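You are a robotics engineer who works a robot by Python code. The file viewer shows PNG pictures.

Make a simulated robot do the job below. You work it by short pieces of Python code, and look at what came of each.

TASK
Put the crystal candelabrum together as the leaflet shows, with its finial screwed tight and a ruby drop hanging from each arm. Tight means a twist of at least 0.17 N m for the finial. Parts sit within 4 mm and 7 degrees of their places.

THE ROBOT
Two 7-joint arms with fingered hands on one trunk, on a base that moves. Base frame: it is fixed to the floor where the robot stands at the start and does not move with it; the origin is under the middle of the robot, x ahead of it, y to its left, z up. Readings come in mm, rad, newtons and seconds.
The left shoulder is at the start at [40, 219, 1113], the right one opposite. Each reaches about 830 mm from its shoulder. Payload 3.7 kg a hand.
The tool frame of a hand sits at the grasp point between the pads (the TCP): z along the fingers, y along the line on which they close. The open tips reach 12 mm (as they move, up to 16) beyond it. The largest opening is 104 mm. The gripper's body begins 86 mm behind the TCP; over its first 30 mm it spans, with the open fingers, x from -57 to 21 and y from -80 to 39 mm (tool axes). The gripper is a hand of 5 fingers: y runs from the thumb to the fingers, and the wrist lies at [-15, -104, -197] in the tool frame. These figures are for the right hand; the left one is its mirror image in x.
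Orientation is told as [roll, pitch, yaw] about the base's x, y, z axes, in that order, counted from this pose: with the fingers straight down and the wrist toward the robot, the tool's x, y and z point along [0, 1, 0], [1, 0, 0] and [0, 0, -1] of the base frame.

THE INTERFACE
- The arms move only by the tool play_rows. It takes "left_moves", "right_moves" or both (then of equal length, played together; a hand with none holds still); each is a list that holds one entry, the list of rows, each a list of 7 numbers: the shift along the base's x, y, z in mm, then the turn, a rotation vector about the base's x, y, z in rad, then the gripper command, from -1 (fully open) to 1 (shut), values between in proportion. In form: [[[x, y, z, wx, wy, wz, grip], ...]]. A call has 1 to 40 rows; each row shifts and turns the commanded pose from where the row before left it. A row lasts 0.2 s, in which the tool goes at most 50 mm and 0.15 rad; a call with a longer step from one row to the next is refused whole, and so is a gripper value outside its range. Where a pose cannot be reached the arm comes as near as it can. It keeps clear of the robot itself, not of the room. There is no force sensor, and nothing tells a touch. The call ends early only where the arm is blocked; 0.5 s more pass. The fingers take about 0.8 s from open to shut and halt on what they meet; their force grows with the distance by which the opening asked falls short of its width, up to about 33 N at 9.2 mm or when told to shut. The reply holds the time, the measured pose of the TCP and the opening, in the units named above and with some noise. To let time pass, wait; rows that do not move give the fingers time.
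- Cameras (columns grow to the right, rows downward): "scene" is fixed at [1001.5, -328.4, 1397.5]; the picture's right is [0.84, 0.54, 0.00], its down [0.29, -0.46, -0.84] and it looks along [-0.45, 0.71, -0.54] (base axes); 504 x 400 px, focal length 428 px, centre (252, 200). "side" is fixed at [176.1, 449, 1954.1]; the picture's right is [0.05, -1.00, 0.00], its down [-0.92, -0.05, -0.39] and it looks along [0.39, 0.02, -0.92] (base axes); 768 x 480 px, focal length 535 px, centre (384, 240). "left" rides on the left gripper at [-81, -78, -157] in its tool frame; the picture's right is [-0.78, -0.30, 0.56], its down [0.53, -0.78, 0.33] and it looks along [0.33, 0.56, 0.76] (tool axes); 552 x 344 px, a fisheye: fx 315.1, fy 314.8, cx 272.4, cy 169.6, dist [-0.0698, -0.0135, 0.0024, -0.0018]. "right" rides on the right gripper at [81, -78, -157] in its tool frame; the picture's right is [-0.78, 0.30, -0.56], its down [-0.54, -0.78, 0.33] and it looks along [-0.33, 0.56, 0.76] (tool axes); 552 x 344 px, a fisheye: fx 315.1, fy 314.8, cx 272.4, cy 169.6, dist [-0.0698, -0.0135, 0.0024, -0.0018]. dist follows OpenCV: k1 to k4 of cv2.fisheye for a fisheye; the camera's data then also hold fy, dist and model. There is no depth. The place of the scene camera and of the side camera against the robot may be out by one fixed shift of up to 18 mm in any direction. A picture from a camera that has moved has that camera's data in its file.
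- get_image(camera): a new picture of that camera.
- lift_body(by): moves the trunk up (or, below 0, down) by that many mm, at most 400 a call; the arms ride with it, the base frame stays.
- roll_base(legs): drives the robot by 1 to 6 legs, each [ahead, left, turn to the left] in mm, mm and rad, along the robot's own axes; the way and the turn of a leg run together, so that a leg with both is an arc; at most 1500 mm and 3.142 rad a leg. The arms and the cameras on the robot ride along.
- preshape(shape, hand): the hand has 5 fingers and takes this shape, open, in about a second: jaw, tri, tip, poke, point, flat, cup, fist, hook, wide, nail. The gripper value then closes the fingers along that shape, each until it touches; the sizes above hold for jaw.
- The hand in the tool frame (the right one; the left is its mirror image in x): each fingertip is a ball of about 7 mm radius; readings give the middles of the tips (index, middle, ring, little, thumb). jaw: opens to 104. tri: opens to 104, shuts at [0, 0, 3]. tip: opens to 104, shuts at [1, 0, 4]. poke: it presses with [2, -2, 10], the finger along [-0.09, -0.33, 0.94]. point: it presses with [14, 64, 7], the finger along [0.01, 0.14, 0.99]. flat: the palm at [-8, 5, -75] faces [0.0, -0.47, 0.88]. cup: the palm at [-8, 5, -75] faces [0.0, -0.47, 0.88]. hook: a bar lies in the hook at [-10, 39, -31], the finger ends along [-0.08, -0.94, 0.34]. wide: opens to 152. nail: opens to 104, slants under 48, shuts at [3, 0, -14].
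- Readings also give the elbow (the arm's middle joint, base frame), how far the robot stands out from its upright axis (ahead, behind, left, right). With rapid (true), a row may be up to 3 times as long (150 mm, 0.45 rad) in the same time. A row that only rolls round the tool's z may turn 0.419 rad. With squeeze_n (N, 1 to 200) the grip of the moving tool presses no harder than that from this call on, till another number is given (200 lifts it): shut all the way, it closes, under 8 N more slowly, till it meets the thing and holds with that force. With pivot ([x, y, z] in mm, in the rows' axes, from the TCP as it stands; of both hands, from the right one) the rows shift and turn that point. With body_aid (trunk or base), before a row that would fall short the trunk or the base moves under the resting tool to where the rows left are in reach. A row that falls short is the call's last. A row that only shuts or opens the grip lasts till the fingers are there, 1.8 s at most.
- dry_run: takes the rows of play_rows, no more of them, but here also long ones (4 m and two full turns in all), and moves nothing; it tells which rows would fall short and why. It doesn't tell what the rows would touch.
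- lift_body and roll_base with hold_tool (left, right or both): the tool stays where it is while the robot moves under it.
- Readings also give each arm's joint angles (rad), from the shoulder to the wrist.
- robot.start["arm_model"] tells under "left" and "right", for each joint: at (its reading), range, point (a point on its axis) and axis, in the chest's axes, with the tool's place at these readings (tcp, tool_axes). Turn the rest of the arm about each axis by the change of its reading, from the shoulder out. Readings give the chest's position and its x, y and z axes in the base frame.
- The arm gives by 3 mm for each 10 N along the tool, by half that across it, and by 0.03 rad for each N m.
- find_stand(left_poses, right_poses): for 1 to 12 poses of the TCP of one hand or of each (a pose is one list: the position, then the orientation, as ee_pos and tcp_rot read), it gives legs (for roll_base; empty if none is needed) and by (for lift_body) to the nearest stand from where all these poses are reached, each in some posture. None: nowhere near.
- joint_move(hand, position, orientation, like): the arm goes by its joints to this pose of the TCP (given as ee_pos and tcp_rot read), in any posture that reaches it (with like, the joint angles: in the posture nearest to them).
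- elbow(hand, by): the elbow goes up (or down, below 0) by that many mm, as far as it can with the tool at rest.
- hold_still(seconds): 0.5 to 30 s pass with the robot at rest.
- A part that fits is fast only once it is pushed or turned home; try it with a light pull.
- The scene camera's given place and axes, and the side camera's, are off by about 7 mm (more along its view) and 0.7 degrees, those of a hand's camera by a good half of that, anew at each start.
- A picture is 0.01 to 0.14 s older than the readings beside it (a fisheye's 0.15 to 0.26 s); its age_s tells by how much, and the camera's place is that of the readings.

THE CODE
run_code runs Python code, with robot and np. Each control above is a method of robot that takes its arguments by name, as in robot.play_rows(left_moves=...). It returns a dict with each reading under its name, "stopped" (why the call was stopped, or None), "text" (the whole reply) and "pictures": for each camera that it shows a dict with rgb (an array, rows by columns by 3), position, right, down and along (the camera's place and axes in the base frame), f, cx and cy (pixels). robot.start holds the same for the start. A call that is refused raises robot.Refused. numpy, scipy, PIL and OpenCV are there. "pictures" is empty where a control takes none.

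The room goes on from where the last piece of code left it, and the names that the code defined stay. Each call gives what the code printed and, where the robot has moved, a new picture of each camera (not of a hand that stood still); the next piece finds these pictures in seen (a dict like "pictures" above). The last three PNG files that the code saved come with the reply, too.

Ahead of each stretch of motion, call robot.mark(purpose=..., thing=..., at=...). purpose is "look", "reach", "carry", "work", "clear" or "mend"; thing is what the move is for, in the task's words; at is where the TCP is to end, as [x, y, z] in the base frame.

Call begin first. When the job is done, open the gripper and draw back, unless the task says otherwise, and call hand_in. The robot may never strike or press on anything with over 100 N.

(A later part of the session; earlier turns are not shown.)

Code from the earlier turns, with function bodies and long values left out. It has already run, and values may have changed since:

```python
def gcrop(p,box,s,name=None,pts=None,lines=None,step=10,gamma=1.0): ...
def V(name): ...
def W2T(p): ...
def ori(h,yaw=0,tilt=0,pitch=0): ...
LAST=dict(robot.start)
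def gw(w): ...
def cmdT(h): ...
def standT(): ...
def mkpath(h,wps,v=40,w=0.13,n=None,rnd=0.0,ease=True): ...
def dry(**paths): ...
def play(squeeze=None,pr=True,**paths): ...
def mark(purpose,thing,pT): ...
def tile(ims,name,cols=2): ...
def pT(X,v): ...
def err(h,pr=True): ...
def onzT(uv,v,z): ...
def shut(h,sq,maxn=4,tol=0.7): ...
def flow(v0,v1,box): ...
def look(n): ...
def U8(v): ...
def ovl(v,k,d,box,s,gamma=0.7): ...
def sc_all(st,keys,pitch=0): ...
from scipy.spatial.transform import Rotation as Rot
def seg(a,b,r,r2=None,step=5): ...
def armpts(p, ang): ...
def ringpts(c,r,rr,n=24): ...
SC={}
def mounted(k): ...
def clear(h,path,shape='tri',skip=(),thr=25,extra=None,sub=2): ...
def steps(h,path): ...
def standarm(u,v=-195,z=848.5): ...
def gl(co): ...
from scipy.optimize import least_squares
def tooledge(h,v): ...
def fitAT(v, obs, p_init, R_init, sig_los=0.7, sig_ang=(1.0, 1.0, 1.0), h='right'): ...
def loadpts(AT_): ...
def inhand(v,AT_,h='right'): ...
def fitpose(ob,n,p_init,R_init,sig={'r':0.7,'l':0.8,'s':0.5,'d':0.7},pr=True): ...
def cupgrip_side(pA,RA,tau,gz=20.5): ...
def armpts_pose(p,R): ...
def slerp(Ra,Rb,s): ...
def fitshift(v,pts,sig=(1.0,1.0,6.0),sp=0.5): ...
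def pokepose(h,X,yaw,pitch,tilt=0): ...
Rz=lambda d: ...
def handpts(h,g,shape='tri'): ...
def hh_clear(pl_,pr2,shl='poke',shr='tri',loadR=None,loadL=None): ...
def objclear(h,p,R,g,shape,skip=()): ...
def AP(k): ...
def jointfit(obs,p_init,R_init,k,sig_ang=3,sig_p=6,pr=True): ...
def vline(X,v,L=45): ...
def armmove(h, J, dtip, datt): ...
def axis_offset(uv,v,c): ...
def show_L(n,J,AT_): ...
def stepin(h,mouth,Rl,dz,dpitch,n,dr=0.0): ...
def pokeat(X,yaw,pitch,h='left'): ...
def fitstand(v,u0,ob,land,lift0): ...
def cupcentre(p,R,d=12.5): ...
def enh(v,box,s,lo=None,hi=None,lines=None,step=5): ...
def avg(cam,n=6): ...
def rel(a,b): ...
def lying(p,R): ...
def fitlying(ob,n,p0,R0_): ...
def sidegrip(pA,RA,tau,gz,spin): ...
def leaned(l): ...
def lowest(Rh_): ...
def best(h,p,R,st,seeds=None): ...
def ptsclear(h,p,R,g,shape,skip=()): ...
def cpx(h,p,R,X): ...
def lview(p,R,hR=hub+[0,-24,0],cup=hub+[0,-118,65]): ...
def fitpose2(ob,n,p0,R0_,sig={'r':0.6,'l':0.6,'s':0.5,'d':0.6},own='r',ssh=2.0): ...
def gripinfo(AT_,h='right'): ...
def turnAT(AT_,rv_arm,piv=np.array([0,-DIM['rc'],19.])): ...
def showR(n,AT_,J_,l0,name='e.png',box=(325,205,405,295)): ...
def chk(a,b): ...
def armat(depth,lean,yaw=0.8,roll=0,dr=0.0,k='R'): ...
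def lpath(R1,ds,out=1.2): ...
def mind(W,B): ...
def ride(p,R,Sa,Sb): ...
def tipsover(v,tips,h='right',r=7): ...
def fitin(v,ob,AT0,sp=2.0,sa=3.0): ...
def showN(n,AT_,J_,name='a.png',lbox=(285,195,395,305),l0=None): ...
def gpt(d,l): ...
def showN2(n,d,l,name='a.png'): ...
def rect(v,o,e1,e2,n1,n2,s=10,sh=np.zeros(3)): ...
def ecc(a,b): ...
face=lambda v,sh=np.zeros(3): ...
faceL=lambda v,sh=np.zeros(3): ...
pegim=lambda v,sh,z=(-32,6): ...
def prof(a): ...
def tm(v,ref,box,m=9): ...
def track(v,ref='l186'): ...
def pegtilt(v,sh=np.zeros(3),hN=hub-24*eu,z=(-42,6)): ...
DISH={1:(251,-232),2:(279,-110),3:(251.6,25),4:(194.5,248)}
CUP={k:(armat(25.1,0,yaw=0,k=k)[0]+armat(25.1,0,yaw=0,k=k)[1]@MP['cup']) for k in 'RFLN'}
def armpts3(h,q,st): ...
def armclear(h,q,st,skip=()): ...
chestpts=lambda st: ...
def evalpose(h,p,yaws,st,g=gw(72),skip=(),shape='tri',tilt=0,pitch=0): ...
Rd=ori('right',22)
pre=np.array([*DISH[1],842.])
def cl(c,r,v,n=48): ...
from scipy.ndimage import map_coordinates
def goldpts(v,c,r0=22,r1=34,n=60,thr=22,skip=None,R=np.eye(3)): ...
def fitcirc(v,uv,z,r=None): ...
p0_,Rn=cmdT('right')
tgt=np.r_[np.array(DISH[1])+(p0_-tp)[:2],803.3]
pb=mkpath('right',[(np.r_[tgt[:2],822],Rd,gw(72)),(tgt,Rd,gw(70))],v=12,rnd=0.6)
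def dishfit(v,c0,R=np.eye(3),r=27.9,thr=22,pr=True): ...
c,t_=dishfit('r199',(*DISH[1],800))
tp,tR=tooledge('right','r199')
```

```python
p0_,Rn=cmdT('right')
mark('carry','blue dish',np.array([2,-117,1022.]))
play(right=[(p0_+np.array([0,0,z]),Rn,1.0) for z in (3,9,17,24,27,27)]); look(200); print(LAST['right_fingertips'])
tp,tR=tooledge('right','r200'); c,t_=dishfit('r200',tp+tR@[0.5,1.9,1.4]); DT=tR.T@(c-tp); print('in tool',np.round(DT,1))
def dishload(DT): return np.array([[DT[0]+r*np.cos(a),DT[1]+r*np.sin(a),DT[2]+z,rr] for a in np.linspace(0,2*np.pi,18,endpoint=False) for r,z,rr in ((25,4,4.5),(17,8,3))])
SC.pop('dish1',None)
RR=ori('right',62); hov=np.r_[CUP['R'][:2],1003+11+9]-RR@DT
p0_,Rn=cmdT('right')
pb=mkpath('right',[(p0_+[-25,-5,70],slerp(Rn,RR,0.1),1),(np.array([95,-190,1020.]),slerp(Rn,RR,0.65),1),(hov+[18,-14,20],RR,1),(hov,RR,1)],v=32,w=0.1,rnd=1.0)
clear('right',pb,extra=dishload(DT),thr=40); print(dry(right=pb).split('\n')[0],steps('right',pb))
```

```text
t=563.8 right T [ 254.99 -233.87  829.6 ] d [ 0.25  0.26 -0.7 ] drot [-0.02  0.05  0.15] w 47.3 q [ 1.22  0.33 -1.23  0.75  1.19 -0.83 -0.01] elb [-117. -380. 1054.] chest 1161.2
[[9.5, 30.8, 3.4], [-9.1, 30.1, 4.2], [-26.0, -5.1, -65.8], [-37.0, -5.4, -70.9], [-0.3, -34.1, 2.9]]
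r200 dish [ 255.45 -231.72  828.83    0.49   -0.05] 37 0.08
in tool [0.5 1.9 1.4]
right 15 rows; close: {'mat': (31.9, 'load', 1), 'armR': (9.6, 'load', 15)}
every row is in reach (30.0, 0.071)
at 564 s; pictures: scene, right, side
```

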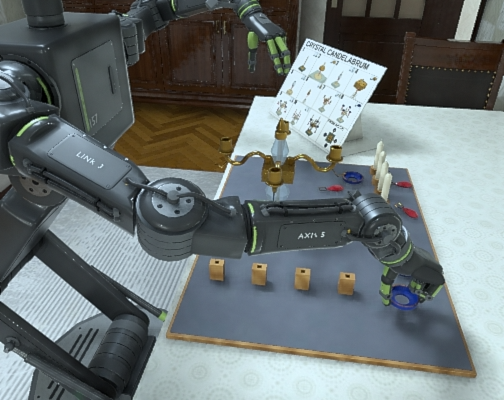

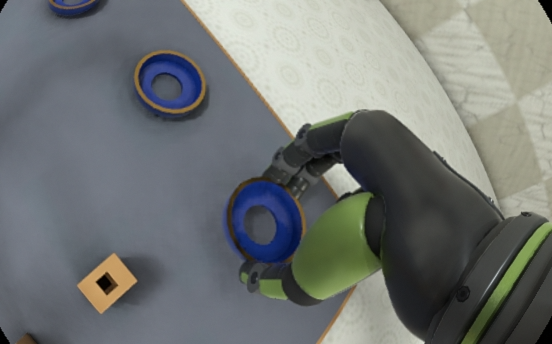

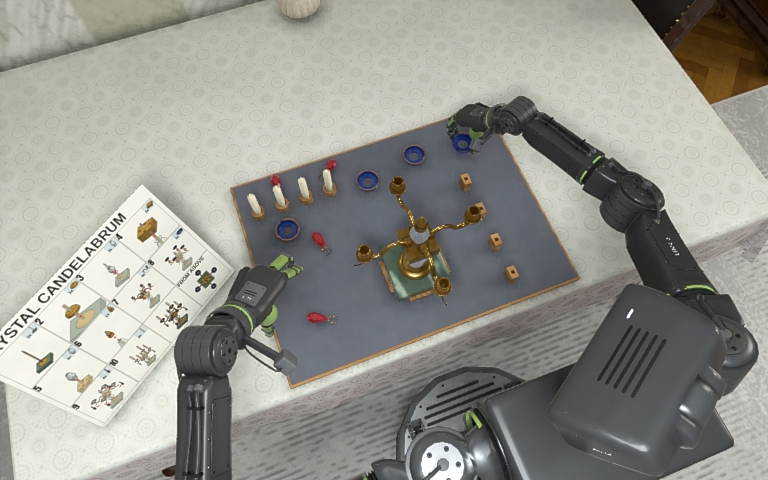

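```python
play(right=pb+[pb[-1]]); look(201); print(LAST['right_fingertips'])
def showdish(n,h,DT,k,name='a.png',cupc=None):
    v=h[0]+str(n); tp,tR=tooledge(h,v); c,t_=dishfit(v,tp+tR@DT); print('in tool',np.round(tR.T@(c-tp),1),'dish-cup by readings',np.round(c-CUP[k],1))
    cc=CUP[k] if cupc is None else cupc
    q=np.array(pT(c-[0,0,10],v)); box=(int(q[0])-45,int(q[1])-45,int(q[0])+45,int(q[1])+45)
    L=[cl(c,27.9,v),cl(c-[0,0,10.5],13.3,v),cl(cc,12,v),cl(cc,8.8,v)]
    ims=[gcrop(V(v),box,8,gamma=0.7,step=5),gcrop(V(v),box,8,gamma=0.7,step=5,lines=L)]
    for w_ in ('s','d'):
        w_=w_+str(n); q=np.array(pT(cc,w_)); ims.append(gcrop(V(w_),(int(q[0])-30,int(q[1])-30,int(q[0])+30,int(q[1])+30),12,gamma=0.7,lines=[cl(c,27.9,w_),cl(cc,12,w_),cl(cc-[0,0,26],17.5,w_)]))
    tile(ims,name,2); return c
c=showdish(201,'right',DT,'R')
```

```text
t=567.2 right T [   2.38 -117.56 1023.2 ] d [ 1.14  1.04 -1.2 ] drot [ 0.13 -0.   -0.08] w 47.3 q [ 1.4   0.65 -1.16  1.93  1.46 -1.27  0.15] elb [-146. -472. 1117.] chest 1160.3
[[9.5, 30.8, 3.4], [-9.1, 30.1, 4.2], [-26.0, -5.1, -65.8], [-37.0, -5.4, -70.9], [-0.3, -34.1, 2.9]]
r201 dish [   2.21 -116.27 1021.15    0.44   -0.44] 30 0.07
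in tool [0.6 1.7 1.3] dish-cup by readings [ 0.5  0.5 18.1]
at 567 s; pictures: scene, right, side, a.png
```

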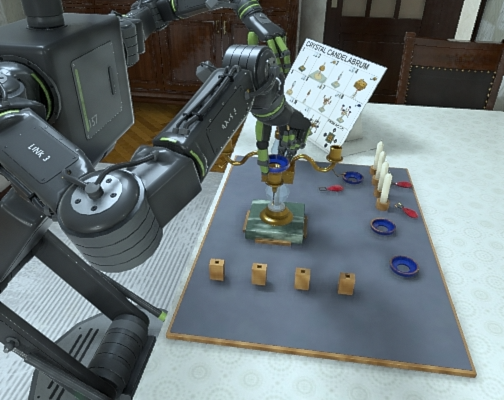

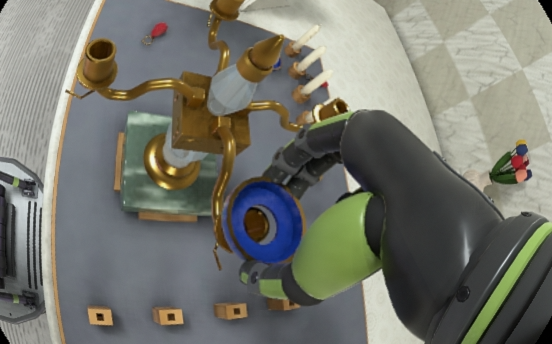

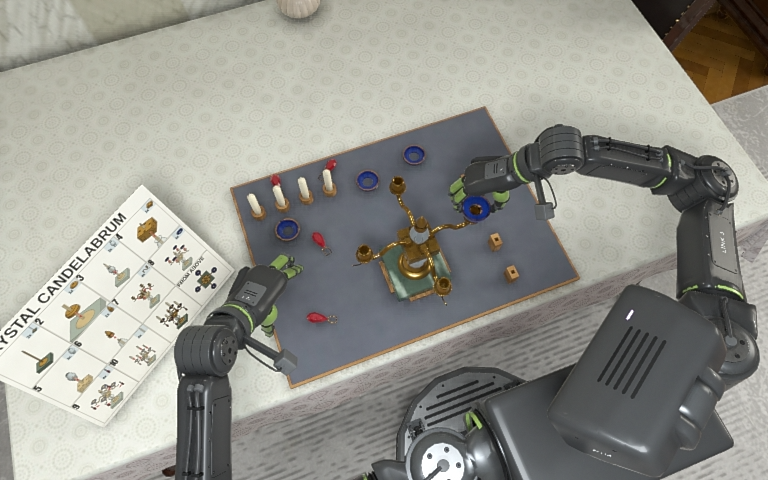

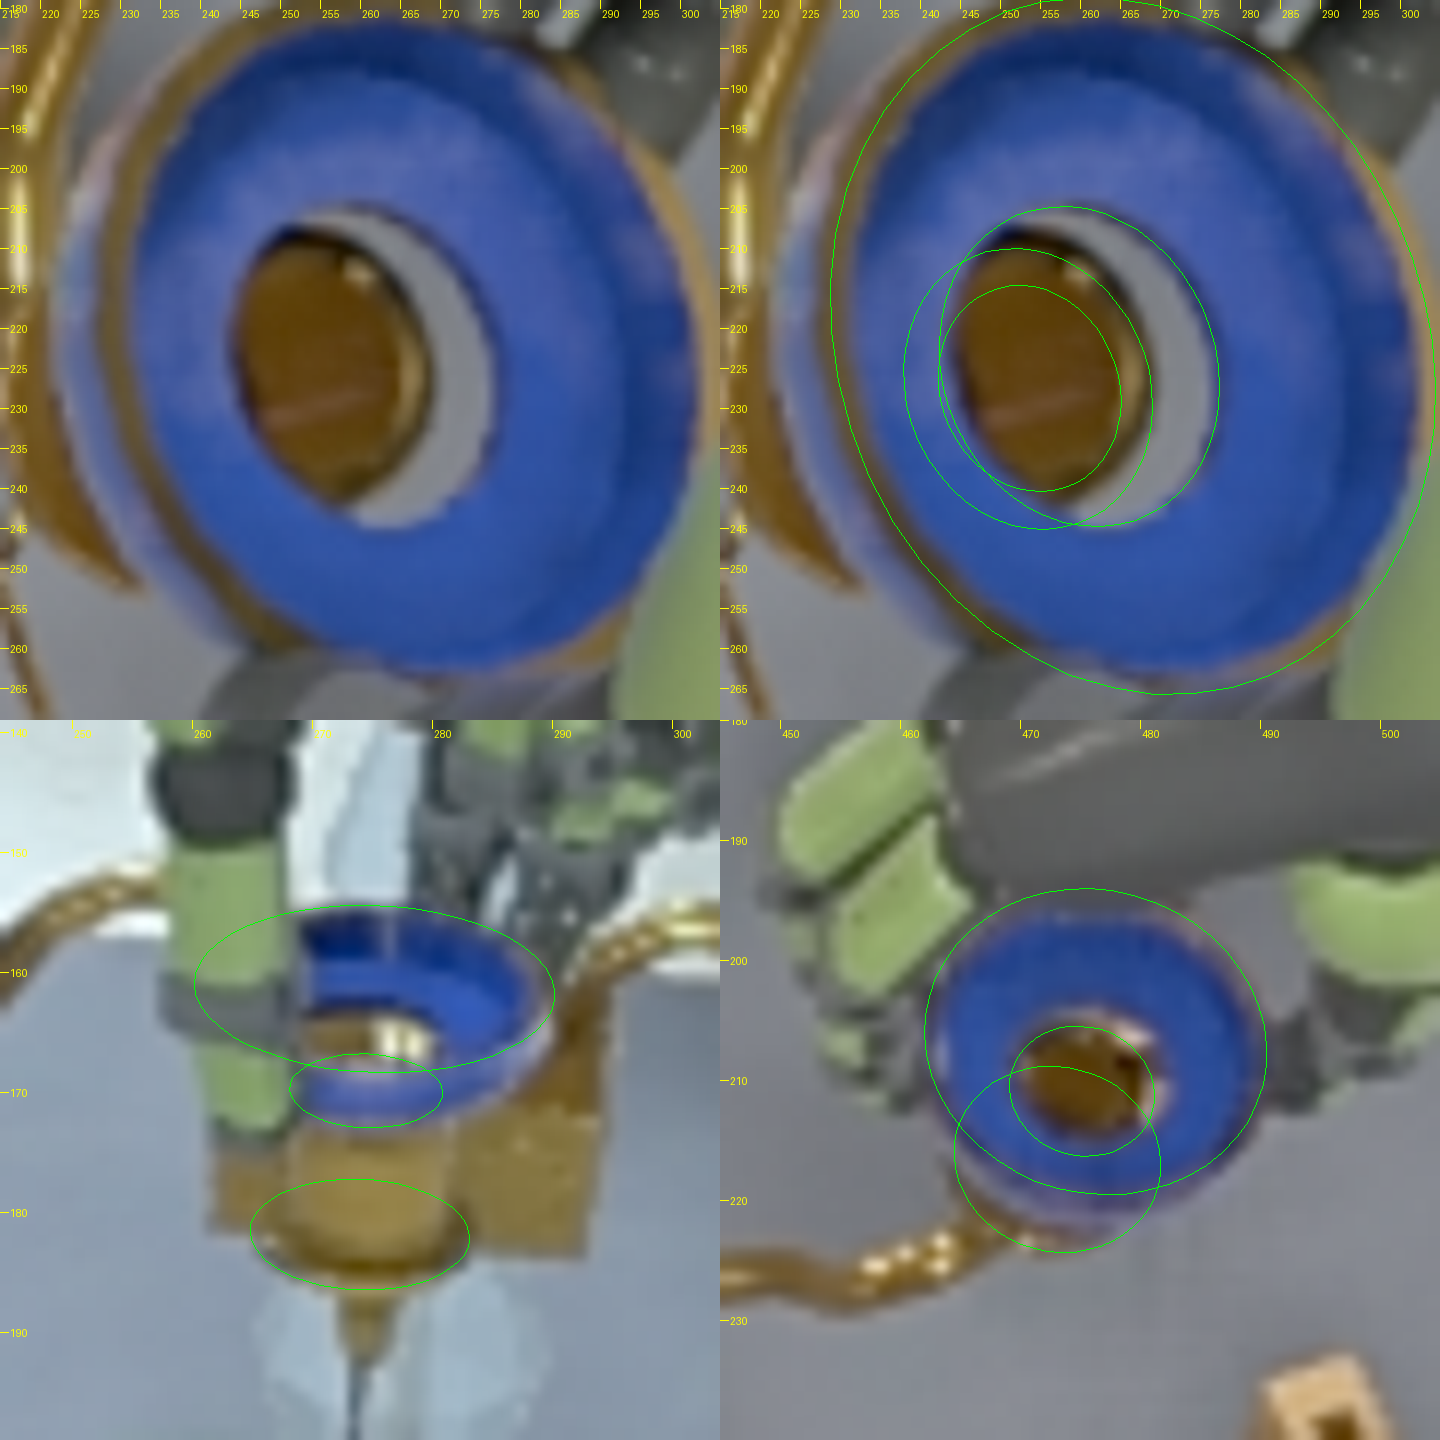

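```python
def cupfit(v,uv,z,r=12.0):
    x,m,n=fitcirc(v,np.array(uv,float),z,r=r); print('cup',np.round(x[:2],2),'res',round(m,2)); return np.r_[x[:2],z]
cc=cupfit('r201',[(251,207.4),(258,209.5),(264,214.5),(268,221),(269,227),(267.3,234),(263,239.8)],1002.5)
print(np.round(cc-c,2),[np.round(cupfit('r201',[(251,207.4),(258,209.5),(264,214.5),(268,221),(269,227),(267.3,234),(263,239.8)],z)-c,1) for z in (1000.5,1004.5)])
p0_,Rn=cmdT('right'); d=cc-c
pb=[(p0_+np.r_[d[:2]*s,-z],Rn,1.0) for s,z in ((0.5,1.5),(0.9,4),(1,6),(1,6))]
mark('carry','blue dish',pb[-1][0]-[0,0,28])
play(right=pb); look(202); c=showdish(202,'right',DT,'R',cupc=cc)
```

```text
cup [   2.02 -114.89] res 0.18
cup [   3.42 -114.45] res 0.15
cup [   0.63 -115.35] res 0.19
[ -0.18   1.38 -18.65] [array([  1.2,   1.8, -20.7]), array([ -1.6,   0.9, -16.7])]
t=568.0 right T [  -0.22 -116.04 1019.1 ] d [-1.28  1.18  0.7 ] drot [ 0.23 -0.06 -0.08] w 47.3 q [ 1.39  0.66 -1.16  1.93  1.45 -1.26  0.15] elb [-149. -475. 1112.] chest 1160.3
r202 dish [  -5.54 -115.87 1022.15   -3.16   -9.02] 42 0.41
in tool [ 6.7 -2.6 -3.6] dish-cup by readings [-7.2  0.9 19.1]
at 568 s; pictures: scene, right, side, a.png
```

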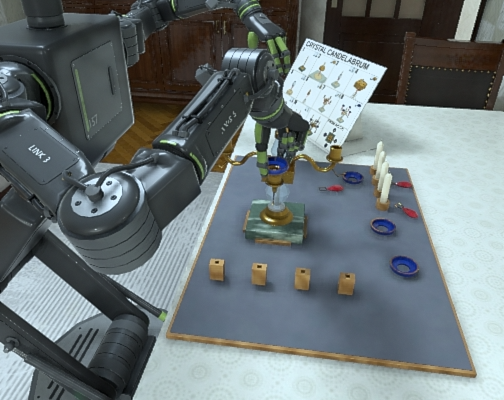

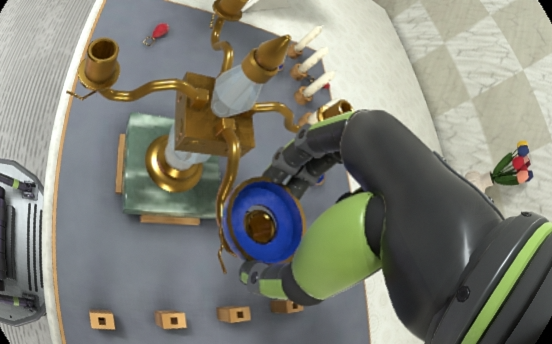

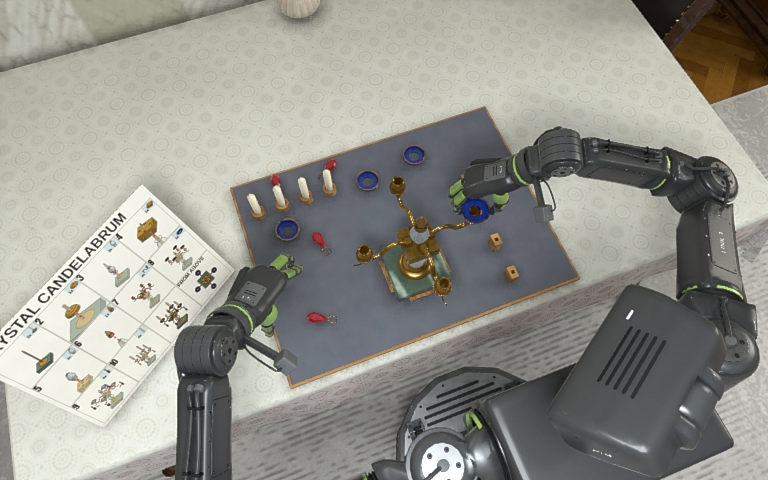

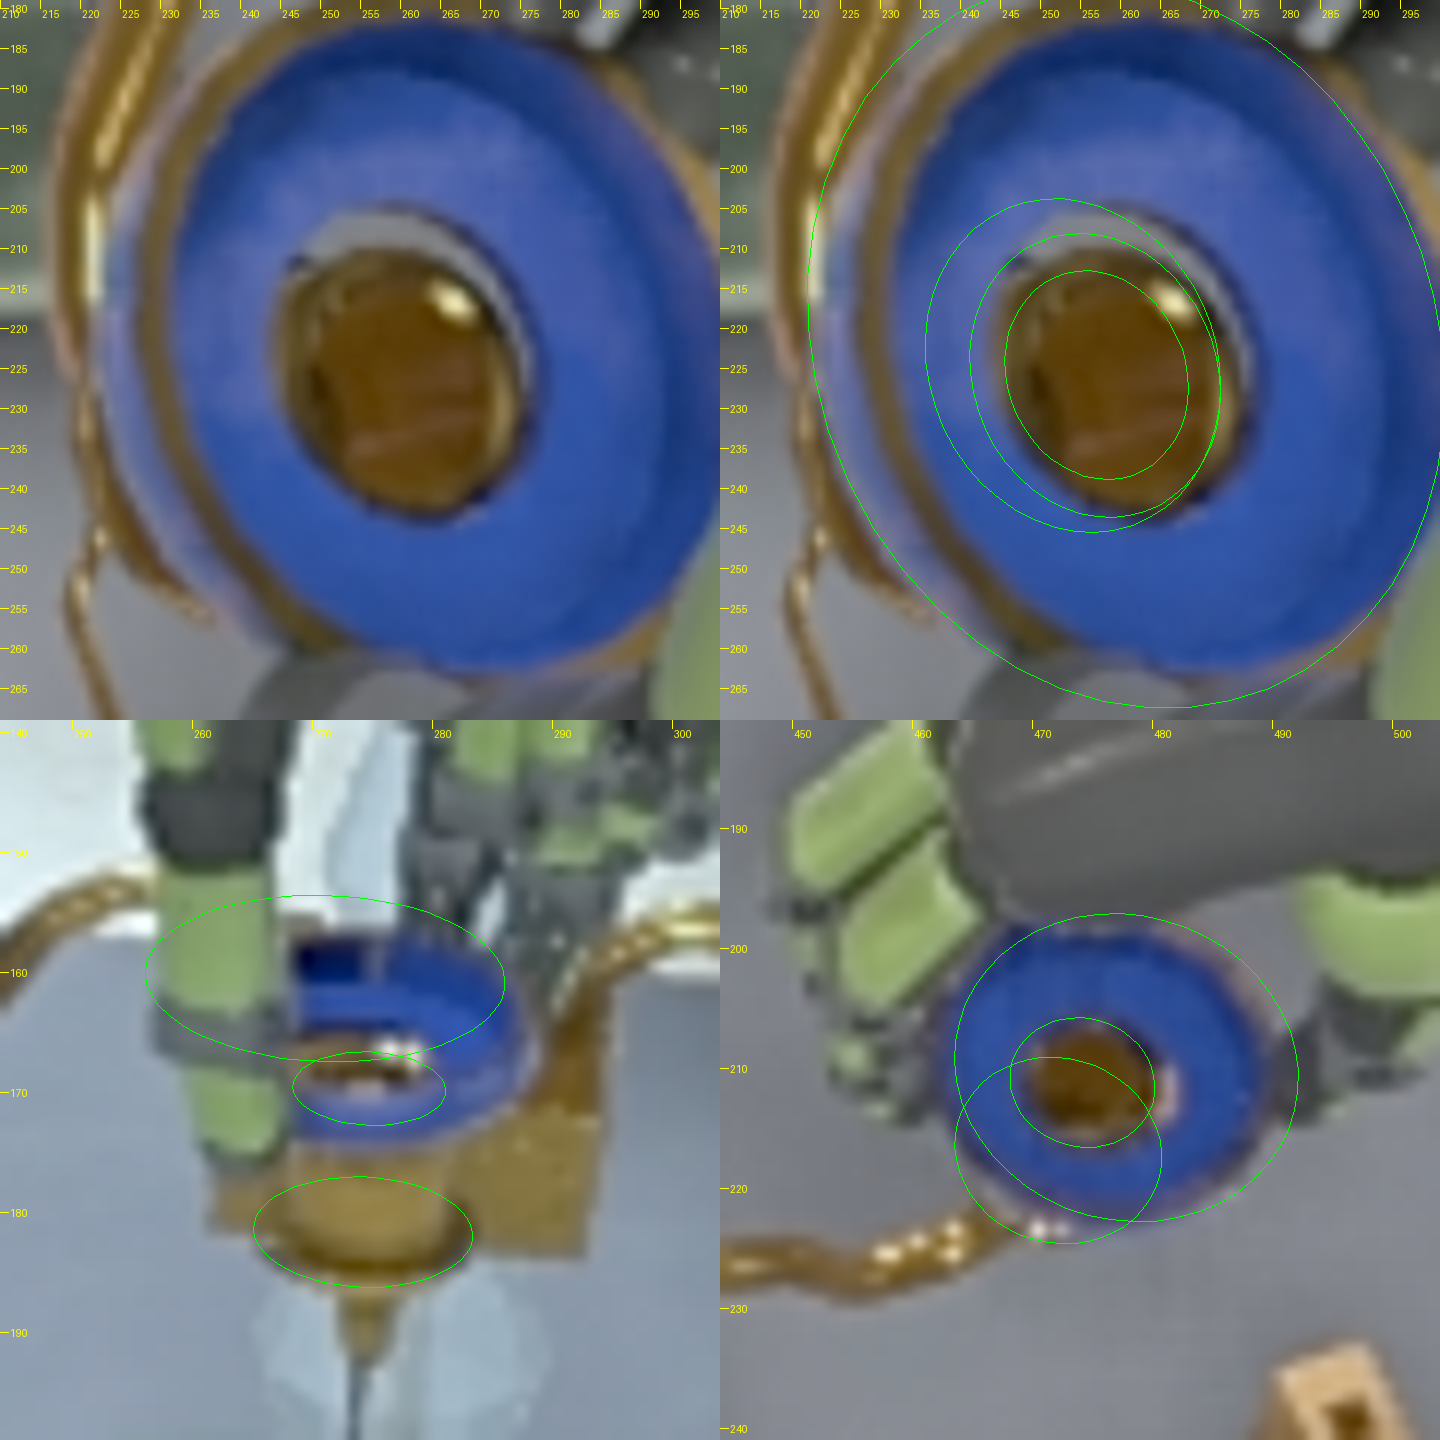

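```python
def dishc(v,h,DT): 
    tp,tR=tooledge(h,v); return tp+tR@DT
c=dishc('r202','right',DT)
pts=[(250,211.5),(256,210.2),(262,211),(268,215),(272.5,221),(274.6,228)]
for z in (1001,1002.5,1004): print(np.round(cupfit('r202',pts,z)-c,1))
cc=cupfit('r202',pts,1002.5); d=cc-c
p0_,Rn=cmdT('right')
pb=[(p0_+np.r_[d[:2]*s,-z],Rn,1.0) for s,z in ((0.5,0.3),(0.85,1.2),(0.9,3),(0.9,5.5),(0.9,7.5),(0.9,7.5))]
play(right=pb); look(203); print(LAST['right_fingertips'],flow('r202','r203',(232,180,250,250)))
def showdish(n,h,DT,k,name='a.png'):
    v=h[0]+str(n); c=dishc(v,h,DT); print('dish-cup by readings',np.round(c-CUP[k],1)); cc=np.r_[c[:2],1002.5]
    q=np.array(pT(c-[0,0,10],v)); box=(int(q[0])-45,int(q[1])-45,int(q[0])+45,int(q[1])+45)
    ims=[gcrop(V(v),box,8,gamma=0.7,step=5),gcrop(V(v),box,8,gamma=0.7,step=5,lines=[cl(c,27.9,v),cl(c-[0,0,10.5],13.3,v),cl(cc,12,v)])]
    for w_ in ('s','d'):
        w_=w_+str(n); q=np.array(pT(CUP[k],w_)); ims.append(gcrop(V(w_),(int(q[0])-30,int(q[1])-25,int(q[0])+30,int(q[1])+25),12,gamma=0.7))
    tile(ims,name,2); return c
c=showdish(203,'right',DT,'R')
```

```text
cup [   4.48 -115.73] res 0.12
[  2.4  -0.9 -16.1]
cup [   3.45 -116.11] res 0.11
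[  1.4  -1.3 -14.6]
cup [   2.42 -116.49] res 0.11
[  0.4  -1.6 -13.1]
cup [   3.45 -116.11] res 0.11
t=569.6 right T [   2.51 -117.51 1010.8 ] d [ 0.18  0.85 -0.1 ] drot [ 0.28  0.04 -0.08] w 47.6 q [ 1.38  0.66 -1.16  1.93  1.44 -1.25  0.14] elb [-149. -472. 1109.] chest 1160.3
[[8.5, 31.0, 4.1], [-9.1, 30.1, 4.2], [-25.0, -4.2, -65.0], [-37.0, -5.4, -70.9], [1.1, -32.3, 3.0]] (array([-1.2 ,  0.69], dtype=float32), 0.872)
dish-cup by readings [1.8 0.9 6.3]
at 570 s; pictures: scene, right, side, a.png
```

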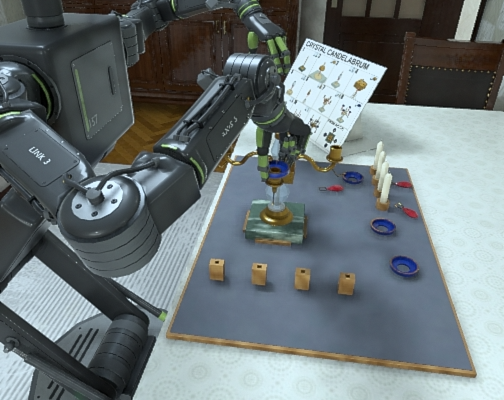

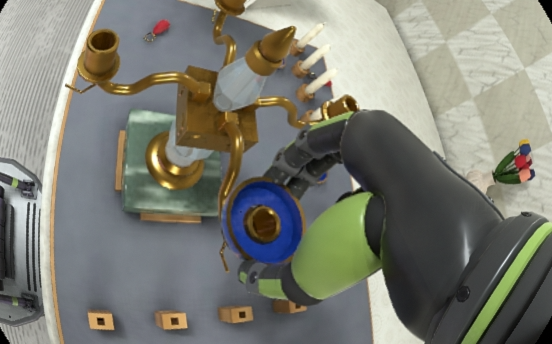

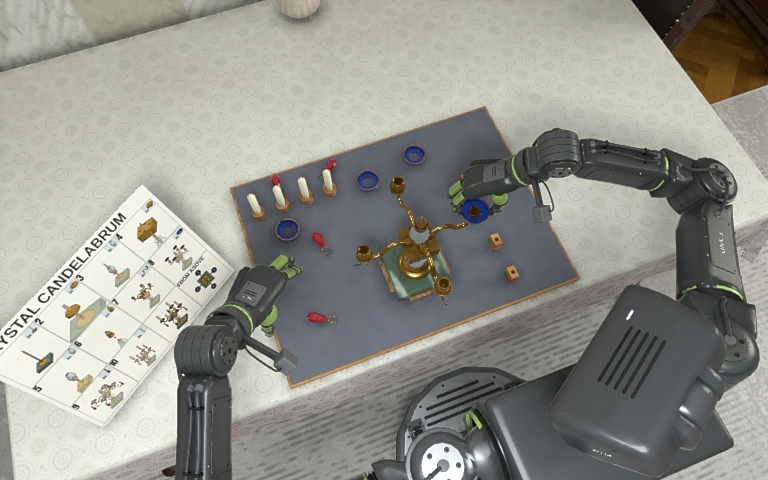

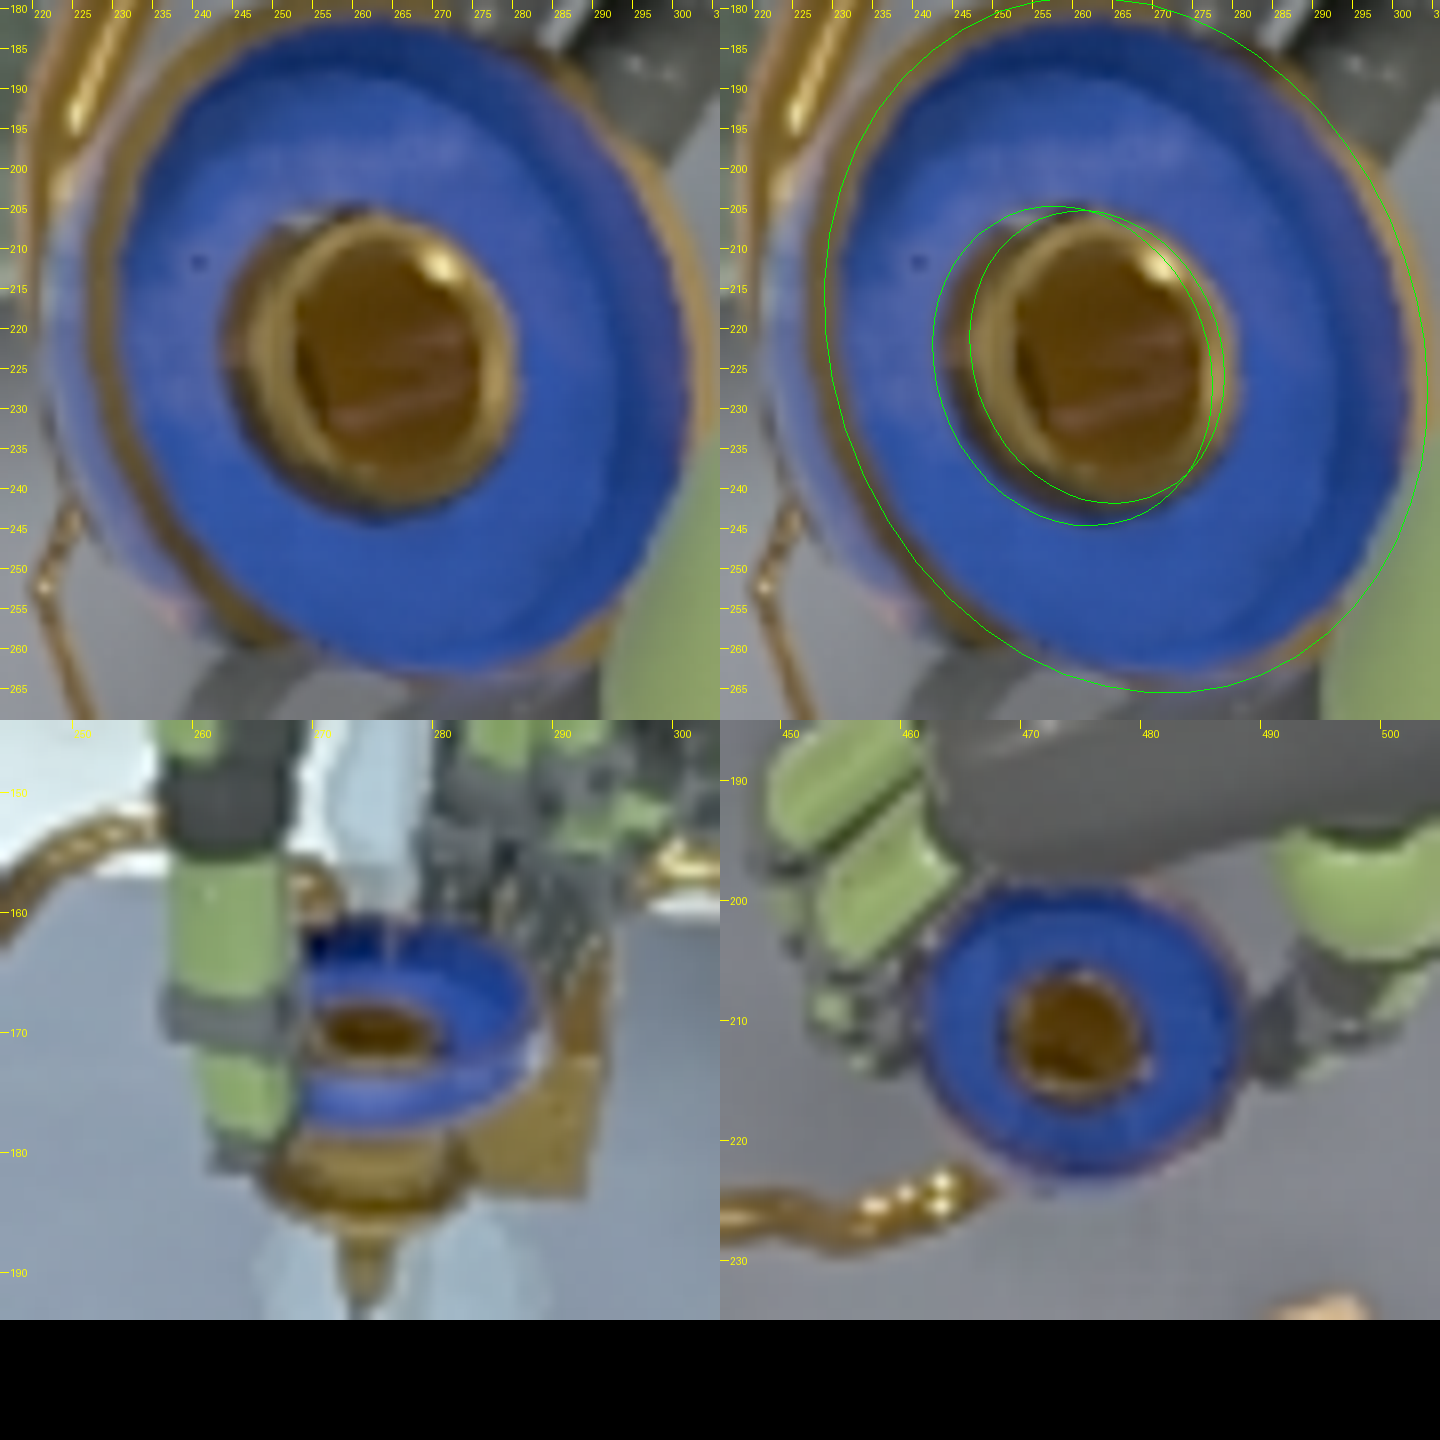

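```python
p0_,Rn=cmdT('right')
pb=[(p0_+np.array([0,0,-z]),Rn,1.0) for z in (2,6,10.5,14.5,17,18,18)]
play(right=pb); look(204); print(LAST['right_fingertips'],flow('r203','r204',(226,185,245,250)))
c=showdish(204,'right',DT,'R')
```

```text
t=571.8 right T [   3.04 -118.75  992.3 ] d [ 0.72 -0.39 -0.6 ] drot [ 0.23 -0.06 -0.08] w 47.3 q [ 1.36  0.67 -1.2   1.94  1.41 -1.2   0.14] elb [-150. -477. 1104.] chest 1160.2
[[8.5, 31.0, 4.1], [-9.1, 30.1, 4.2], [-25.0, -4.2, -65.0], [-37.0, -5.4, -70.9], [-0.9, -33.5, 2.9]] (array([1.5 , 0.61], dtype=float32), 0.765)
dish-cup by readings [  2.5   0.5 -11.7]
at 572 s; pictures: scene, right, side, a.png
```

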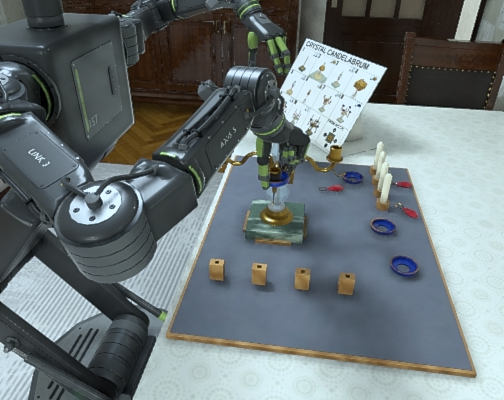

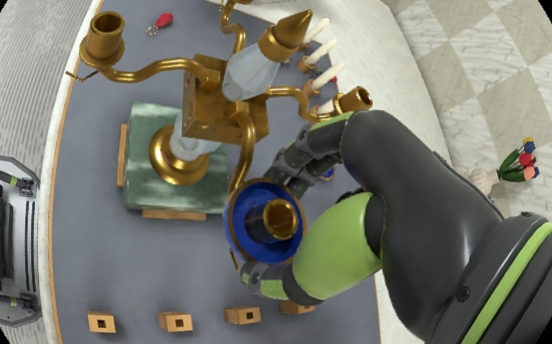

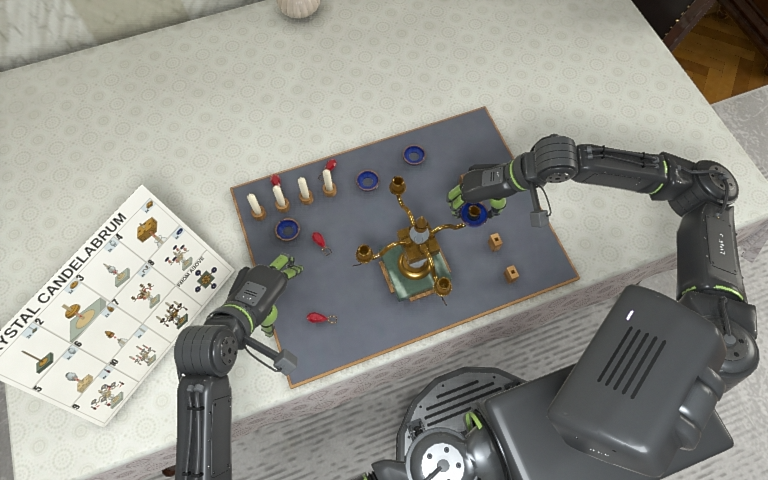

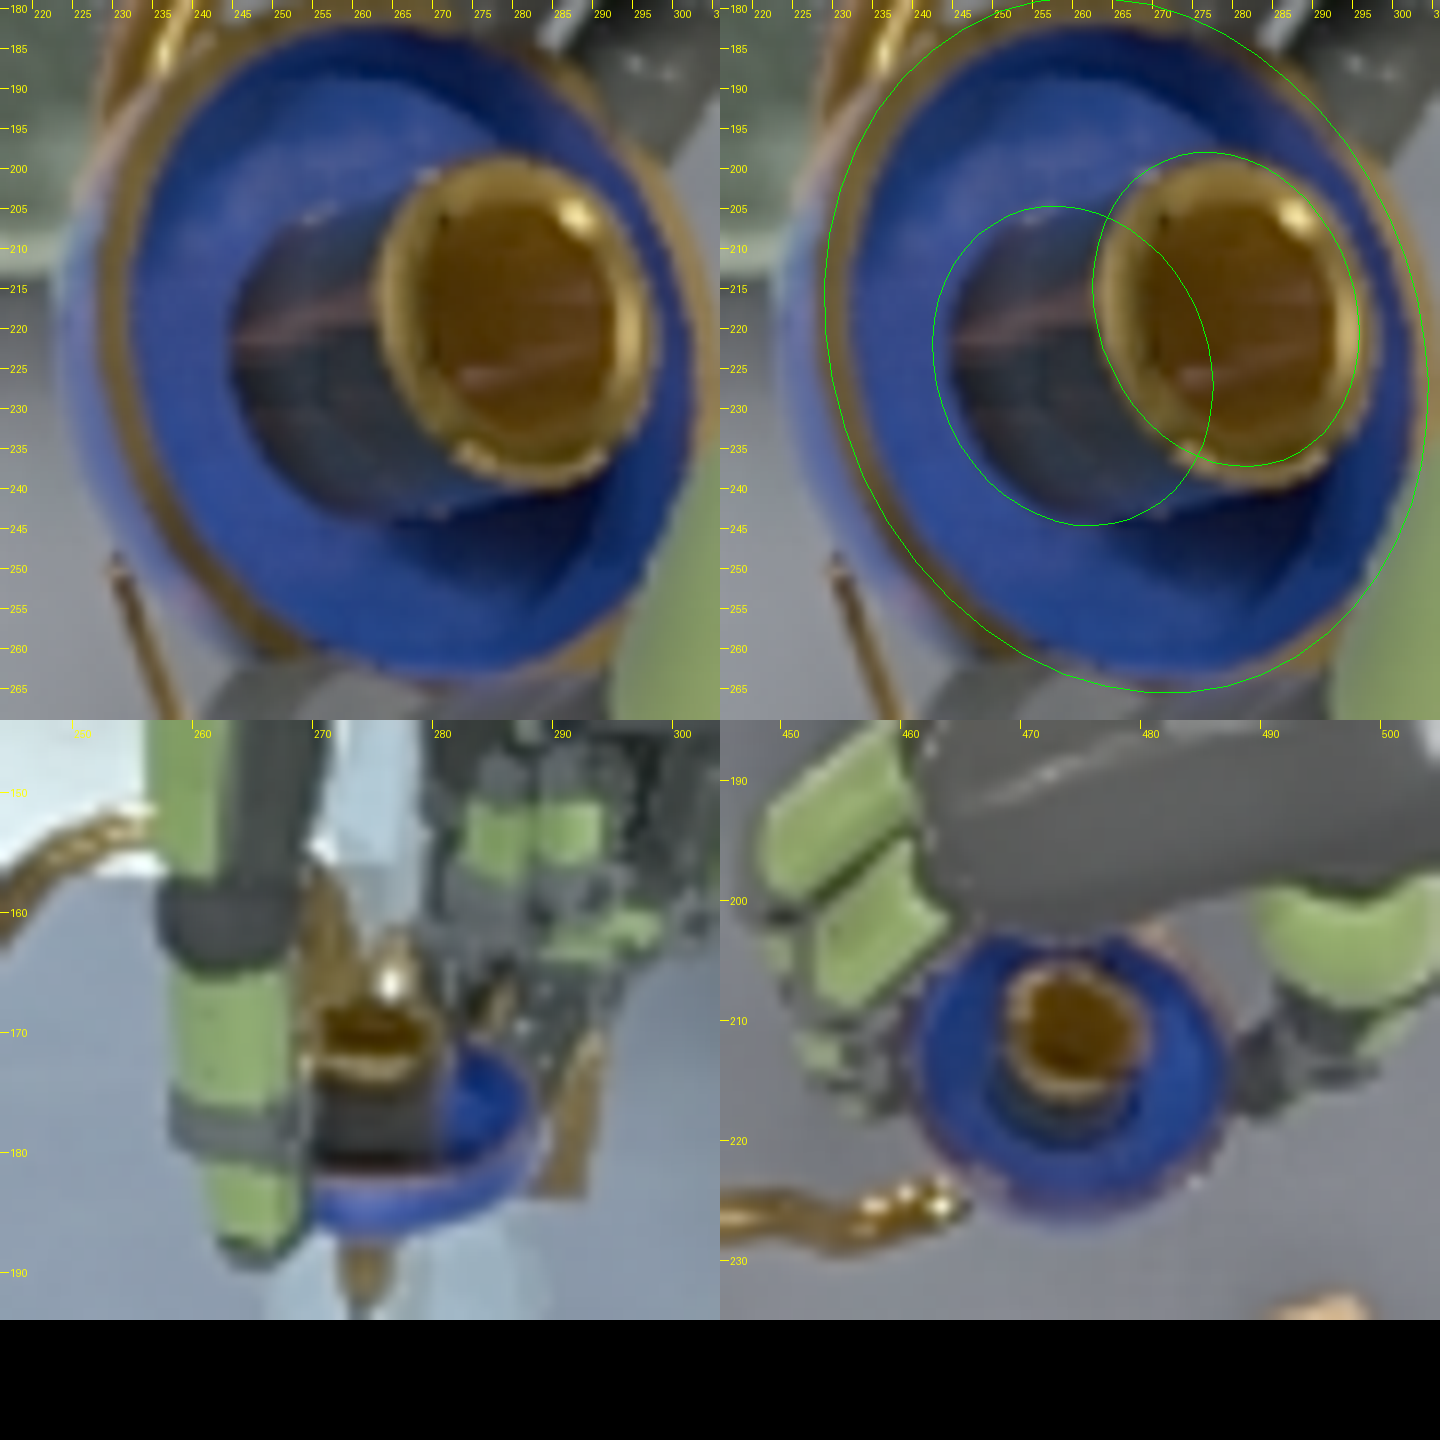

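```python
def dishpts(k): return np.array([[CUP[k][0]+25*np.cos(a),CUP[k][1]+25*np.sin(a),985,5] for a in np.linspace(0,2*np.pi,18,endpoint=False)])
SC['dishR']=dishpts('R')
p0_,Rn=cmdT('right'); g=gw(70); Rd=ori('right',24); pre=np.array([*DISH[2],842.])
rel=[(p0_+np.array([0,0,-1.]),Rn,gw(54)),(p0_+np.array([0,0,-1.]),Rn,g),(p0_+np.array([0,0,2.]),Rn,g)]
pb=mkpath('right',[(p0_+[0,0,42],Rn,g),(np.array([130,-165,1030.]),slerp(Rn,Rd,0.6),g),(pre+[-25,-20,70],Rd,g),(pre,Rd,g)],v=34,rnd=0.8)
pb=rel+[x for x in pb if x[0][2]>p0_[2]+4 or x[0][0]>100]
clear('right',pb[2:],thr=30); t_=dry(right=pb).split('\n')[0]; print(t_,steps('right',pb))
st=standT(); print([ (armclear('right',best('right',p,R,st,seeds=[np.array(LAST['right_joint angles'])])[0][1],st)) for p,R,g_ in pb[-9::2]])
if t_.startswith('every'):
    mark('clear','blue dish',pb[6][0]); play(right=pb[:6],pr=False) if False else None
    mark('reach','second blue dish',pre)
    play(right=pb+[pb[-1]]); look(205); err('right')
    c,t_=dishfit('r205',(*DISH[2],800)); print(fitcirc('r205',goldpts('r205',c),800))
    gcrop(V('s205'),(240,140,320,210),10,'a.png',gamma=0.7)
```

```text
right 16 rows; close: {'armR': (-5.4, 'index', 2), 'dishR': (0.2, 'middle', 2)}
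right hand would fall short: row 17, 18 (row 17: the arm is stretched; short by 9.0 mm and 0.0 rad; the last pose is in reach with the trunk moved by -100.0 mm; with body_aid the robot looks for a place from which the rows are in reach) (33.2, 0.096)
[((161, 'armR'), [-123.0, -438.0, 1125.0]), ((144, 'dishR'), [-108.0, -398.0, 1105.0]), ((122, 'dishR'), [-97.0, -345.0, 1091.0]), ((73, 'dishR'), [-95.0, -271.0, 1081.0]), ((45, 'armR'), [-103.0, -200.0, 1109.0])]
at 572 s; pictures: scene, side
```

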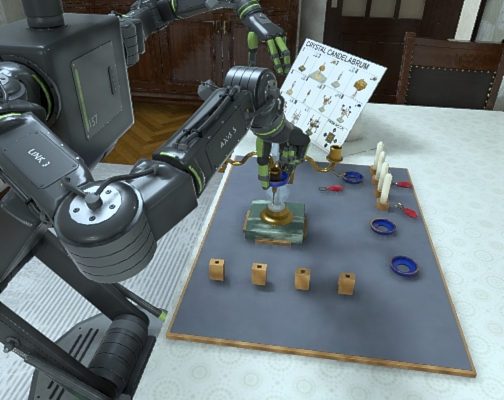

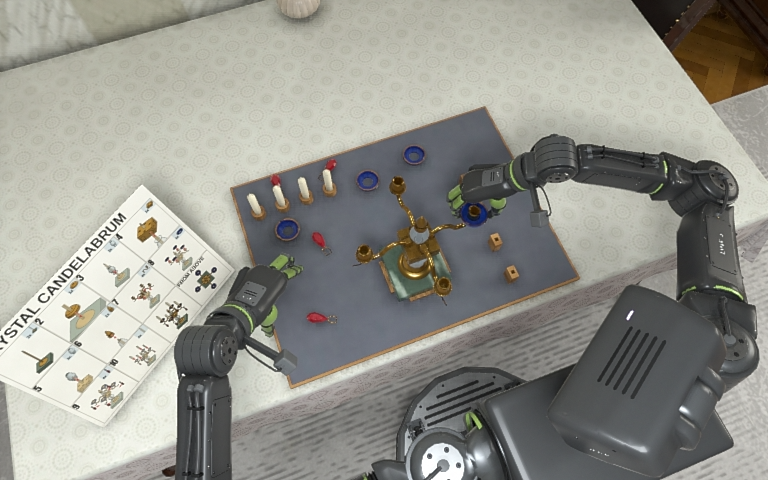

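```python
print(np.round(SC['armR'],0).tolist())
for st in [(-425,-140,1160,14),(-410,-110,1160,10),(-400,-130,1160,5),(-420,-120,1130,10)]:
    print(st,evalpose('right',np.array([*DISH[2],801.5]),(15,25),st,skip=('dish2',)),evalpose('right',np.array([-116,1,1010.]),(70,85,100),st,skip=('armN',)))
```

```text
[[3.0, -22.0, 967.0, 6.0], [3.0, -22.0, 960.0, 6.0], [3.0, -28.0, 967.0, 4.0], [3.0, -32.0, 970.0, 4.0], [3.0, -36.0, 972.0, 4.0], [3.0, -36.0, 972.0, 4.0], [3.0, -42.0, 973.0, 4.0], [3.0, -46.0, 974.0, 4.0], [3.0, -46.0, 974.0, 4.0], [3.0, -52.0, 972.0, 4.0], [3.0, -58.0, 970.0, 4.0], [3.0, -58.0, 970.0, 4.0], [3.0, -61.0, 966.0, 4.0], [3.0, -64.0, 962.0, 4.0], [3.0, -68.0, 958.0, 4.0], [3.0, -68.0, 958.0, 4.0], [3.0, -71.0, 954.0, 4.0], [3.0, -75.0, 949.0, 4.0], [3.0, -78.0, 945.0, 4.0], [3.0, -78.0, 945.0, 4.0], [3.0, -86.0, 943.0, 4.0], [3.0, -92.0, 941.0, 4.0], [3.0, -92.0, 941.0, 4.0], [3.0, -97.0, 943.0, 4.0], [3.0, -102.0, 945.0, 4.0], [3.0, -106.0, 947.0, 4.0], [3.0, -106.0, 947.0, 4.0], [3.0, -109.0, 952.0, 4.0], [3.0, -112.0, 957.0, 4.0], [3.0, -114.0, 962.0, 4.0], [3.0, -114.0, 962.0, 4.0], [3.0, -115.0, 969.0, 4.0], [3.0, -116.0, 976.0, 4.0], [3.0, -125.0, 978.0, 3.0], [3.0, -125.0, 983.0, 3.0], [3.0, -125.0, 987.0, 3.0], [3.0, -125.0, 992.0, 3.0], [3.0, -125.0, 996.0, 3.0], [3.0, -125.0, 1001.0, 3.0], [3.0, -131.0, 976.0, 2.0], [7.0, -124.0, 978.0, 3.0], [7.0, -124.0, 983.0, 3.0], [7.0, -124.0, 987.0, 3.0], [7.0, -124.0, 992.0, 3.0], [7.0, -124.0, 996.0, 3.0], [7.0, -124.0, 1001.0, 3.0], [10.0, -129.0, 976.0, 2.0], [10.0, -120.0, 978.0, 3.0], [10.0, -120.0, 983.0, 3.0], [10.0, -120.0, 987.0, 3.0], [10.0, -120.0, 992.0, 3.0], [10.0, -120.0, 996.0, 3.0], [10.0, -120.0, 1001.0, 3.0], [15.0, -124.0, 976.0, 2.0], [12.0, -116.0, 978.0, 3.0], [12.0, -116.0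, 983.0, 3.0], [12.0, -116.0, 987.0, 3.0], [12.0, -116.0, 992.0, 3.0], [12.0, -116.0, 996.0, 3.0], [12.0, -116.0, 1001.0, 3.0], [18.0, -116.0, 976.0, 2.0], [10.0, -112.0, 978.0, 3.0], [10.0, -112.0, 983.0, 3.0], [10.0, -112.0, 987.0, 3.0], [10.0, -112.0, 992.0, 3.0], [10.0, -112.0, 996.0, 3.0], [10.0, -112.0, 1001.0, 3.0], [15.0, -108.0, 976.0, 2.0], [7.0, -108.0, 978.0, 3.0], [7.0, -108.0, 983.0, 3.0], [7.0, -108.0, 987.0, 3.0], [7.0, -108.0, 992.0, 3.0], [7.0, -108.0, 996.0, 3.0], [7.0, -108.0, 1001.0, 3.0], [10.0, -103.0, 976.0, 2.0], [3.0, -107.0, 978.0, 3.0], [3.0, -107.0, 983.0, 3.0], [3.0, -107.0, 987.0, 3.0], [3.0, -107.0, 992.0, 3.0], [3.0, -107.0, 996.0, 3.0], [3.0, -107.0, 1001.0, 3.0], [3.0, -101.0, 976.0, 2.0], [-2.0, -108.0, 978.0, 3.0], [-2.0, -108.0, 983.0, 3.0], [-2.0, -108.0, 987.0, 3.0], [-2.0, -108.0, 992.0, 3.0], [-2.0, -108.0, 996.0, 3.0], [-2.0, -108.0, 1001.0, 3.0], [-5.0, -103.0, 976.0, 2.0], [-5.0, -112.0, 978.0, 3.0], [-5.0, -112.0, 983.0, 3.0], [-5.0, -112.0, 987.0, 3.0], [-5.0, -112.0, 992.0, 3.0], [-5.0, -112.0, 996.0, 3.0], [-5.0, -112.0, 1001.0, 3.0], [-10.0, -108.0, 976.0, 2.0], [-6.0, -116.0, 978.0, 3.0], [-6.0, -116.0, 983.0, 3.0], [-6.0, -116.0, 987.0, 3.0], [-6.0, -116.0, 992.0, 3.0], [-6.0, -116.0, 996.0, 3.0], [-6.0, -116.0, 1001.0, 3.0], [-12.0, -116.0, 976.0, 2.0], [-5.0, -120.0, 978.0, 3.0], [-5.0, -120.0, 983.0, 3.0], [-5.0, -120.0, 987.0, 3.0], [-5.0, -120.0, 992.0, 3.0], [-5.0, -120.0, 996.0, 3.0], [-5.0, -120.0, 1001.0, 3.0], [-10.0, -123.0, 976.0, 2.0], [-2.0, -124.0, 978.0, 3.0], [-2.0, -124.0, 983.0, 3.0], [-2.0, -124.0, 987.0, 3.0], [-2.0, -124.0, 992.0, 3.0], [-2.0, -124.0, 996.0, 3.0], [-2.0, -124.0, 1001.0, 3.0], [-5.0, -129.0, 976.0, 2.0], [3.0, -112.0, 952.0, 2.0], [3.0, -115.0, 949.0, 2.0], [3.0, -117.0, 947.0, 2.0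], [3.0, -119.0, 944.0, 2.0], [3.0, -121.0, 942.0, 2.0], [3.0, -123.0, 939.0, 2.0], [3.0, -125.0, 937.0, 2.0], [3.0, -128.0, 934.0, 2.0], [3.0, -128.0, 934.0, 2.0], [3.0, -130.0, 936.0, 2.0], [3.0, -133.0, 937.0, 2.0], [3.0, -136.0, 939.0, 2.0], [3.0, -138.0, 941.0, 2.0], [3.0, -141.0, 942.0, 2.0], [3.0, -144.0, 944.0, 2.0]]
(-425, -140, 1160, 14) (0.69, 25, 0.69, 84, 53.6) (0.48, 100, 0.48, 108, 60.9)
(-410, -110, 1160, 10) (0.7, 25, 0.7, 84, 53.6) (0.41, 100, 0.41, 107, 60.9)
(-400, -130, 1160, 5) (0.5, 25, 0.5, 78, 53.6) (0.51, 100, 0.51, 108, 60.9)
(-420, -120, 1130, 10) (0.66, 25, 0.66, 81, 53.6) (0.49, 100, 0.49, 108, 60.9)
at 572 s; pictures: none, as the robot has not moved
```

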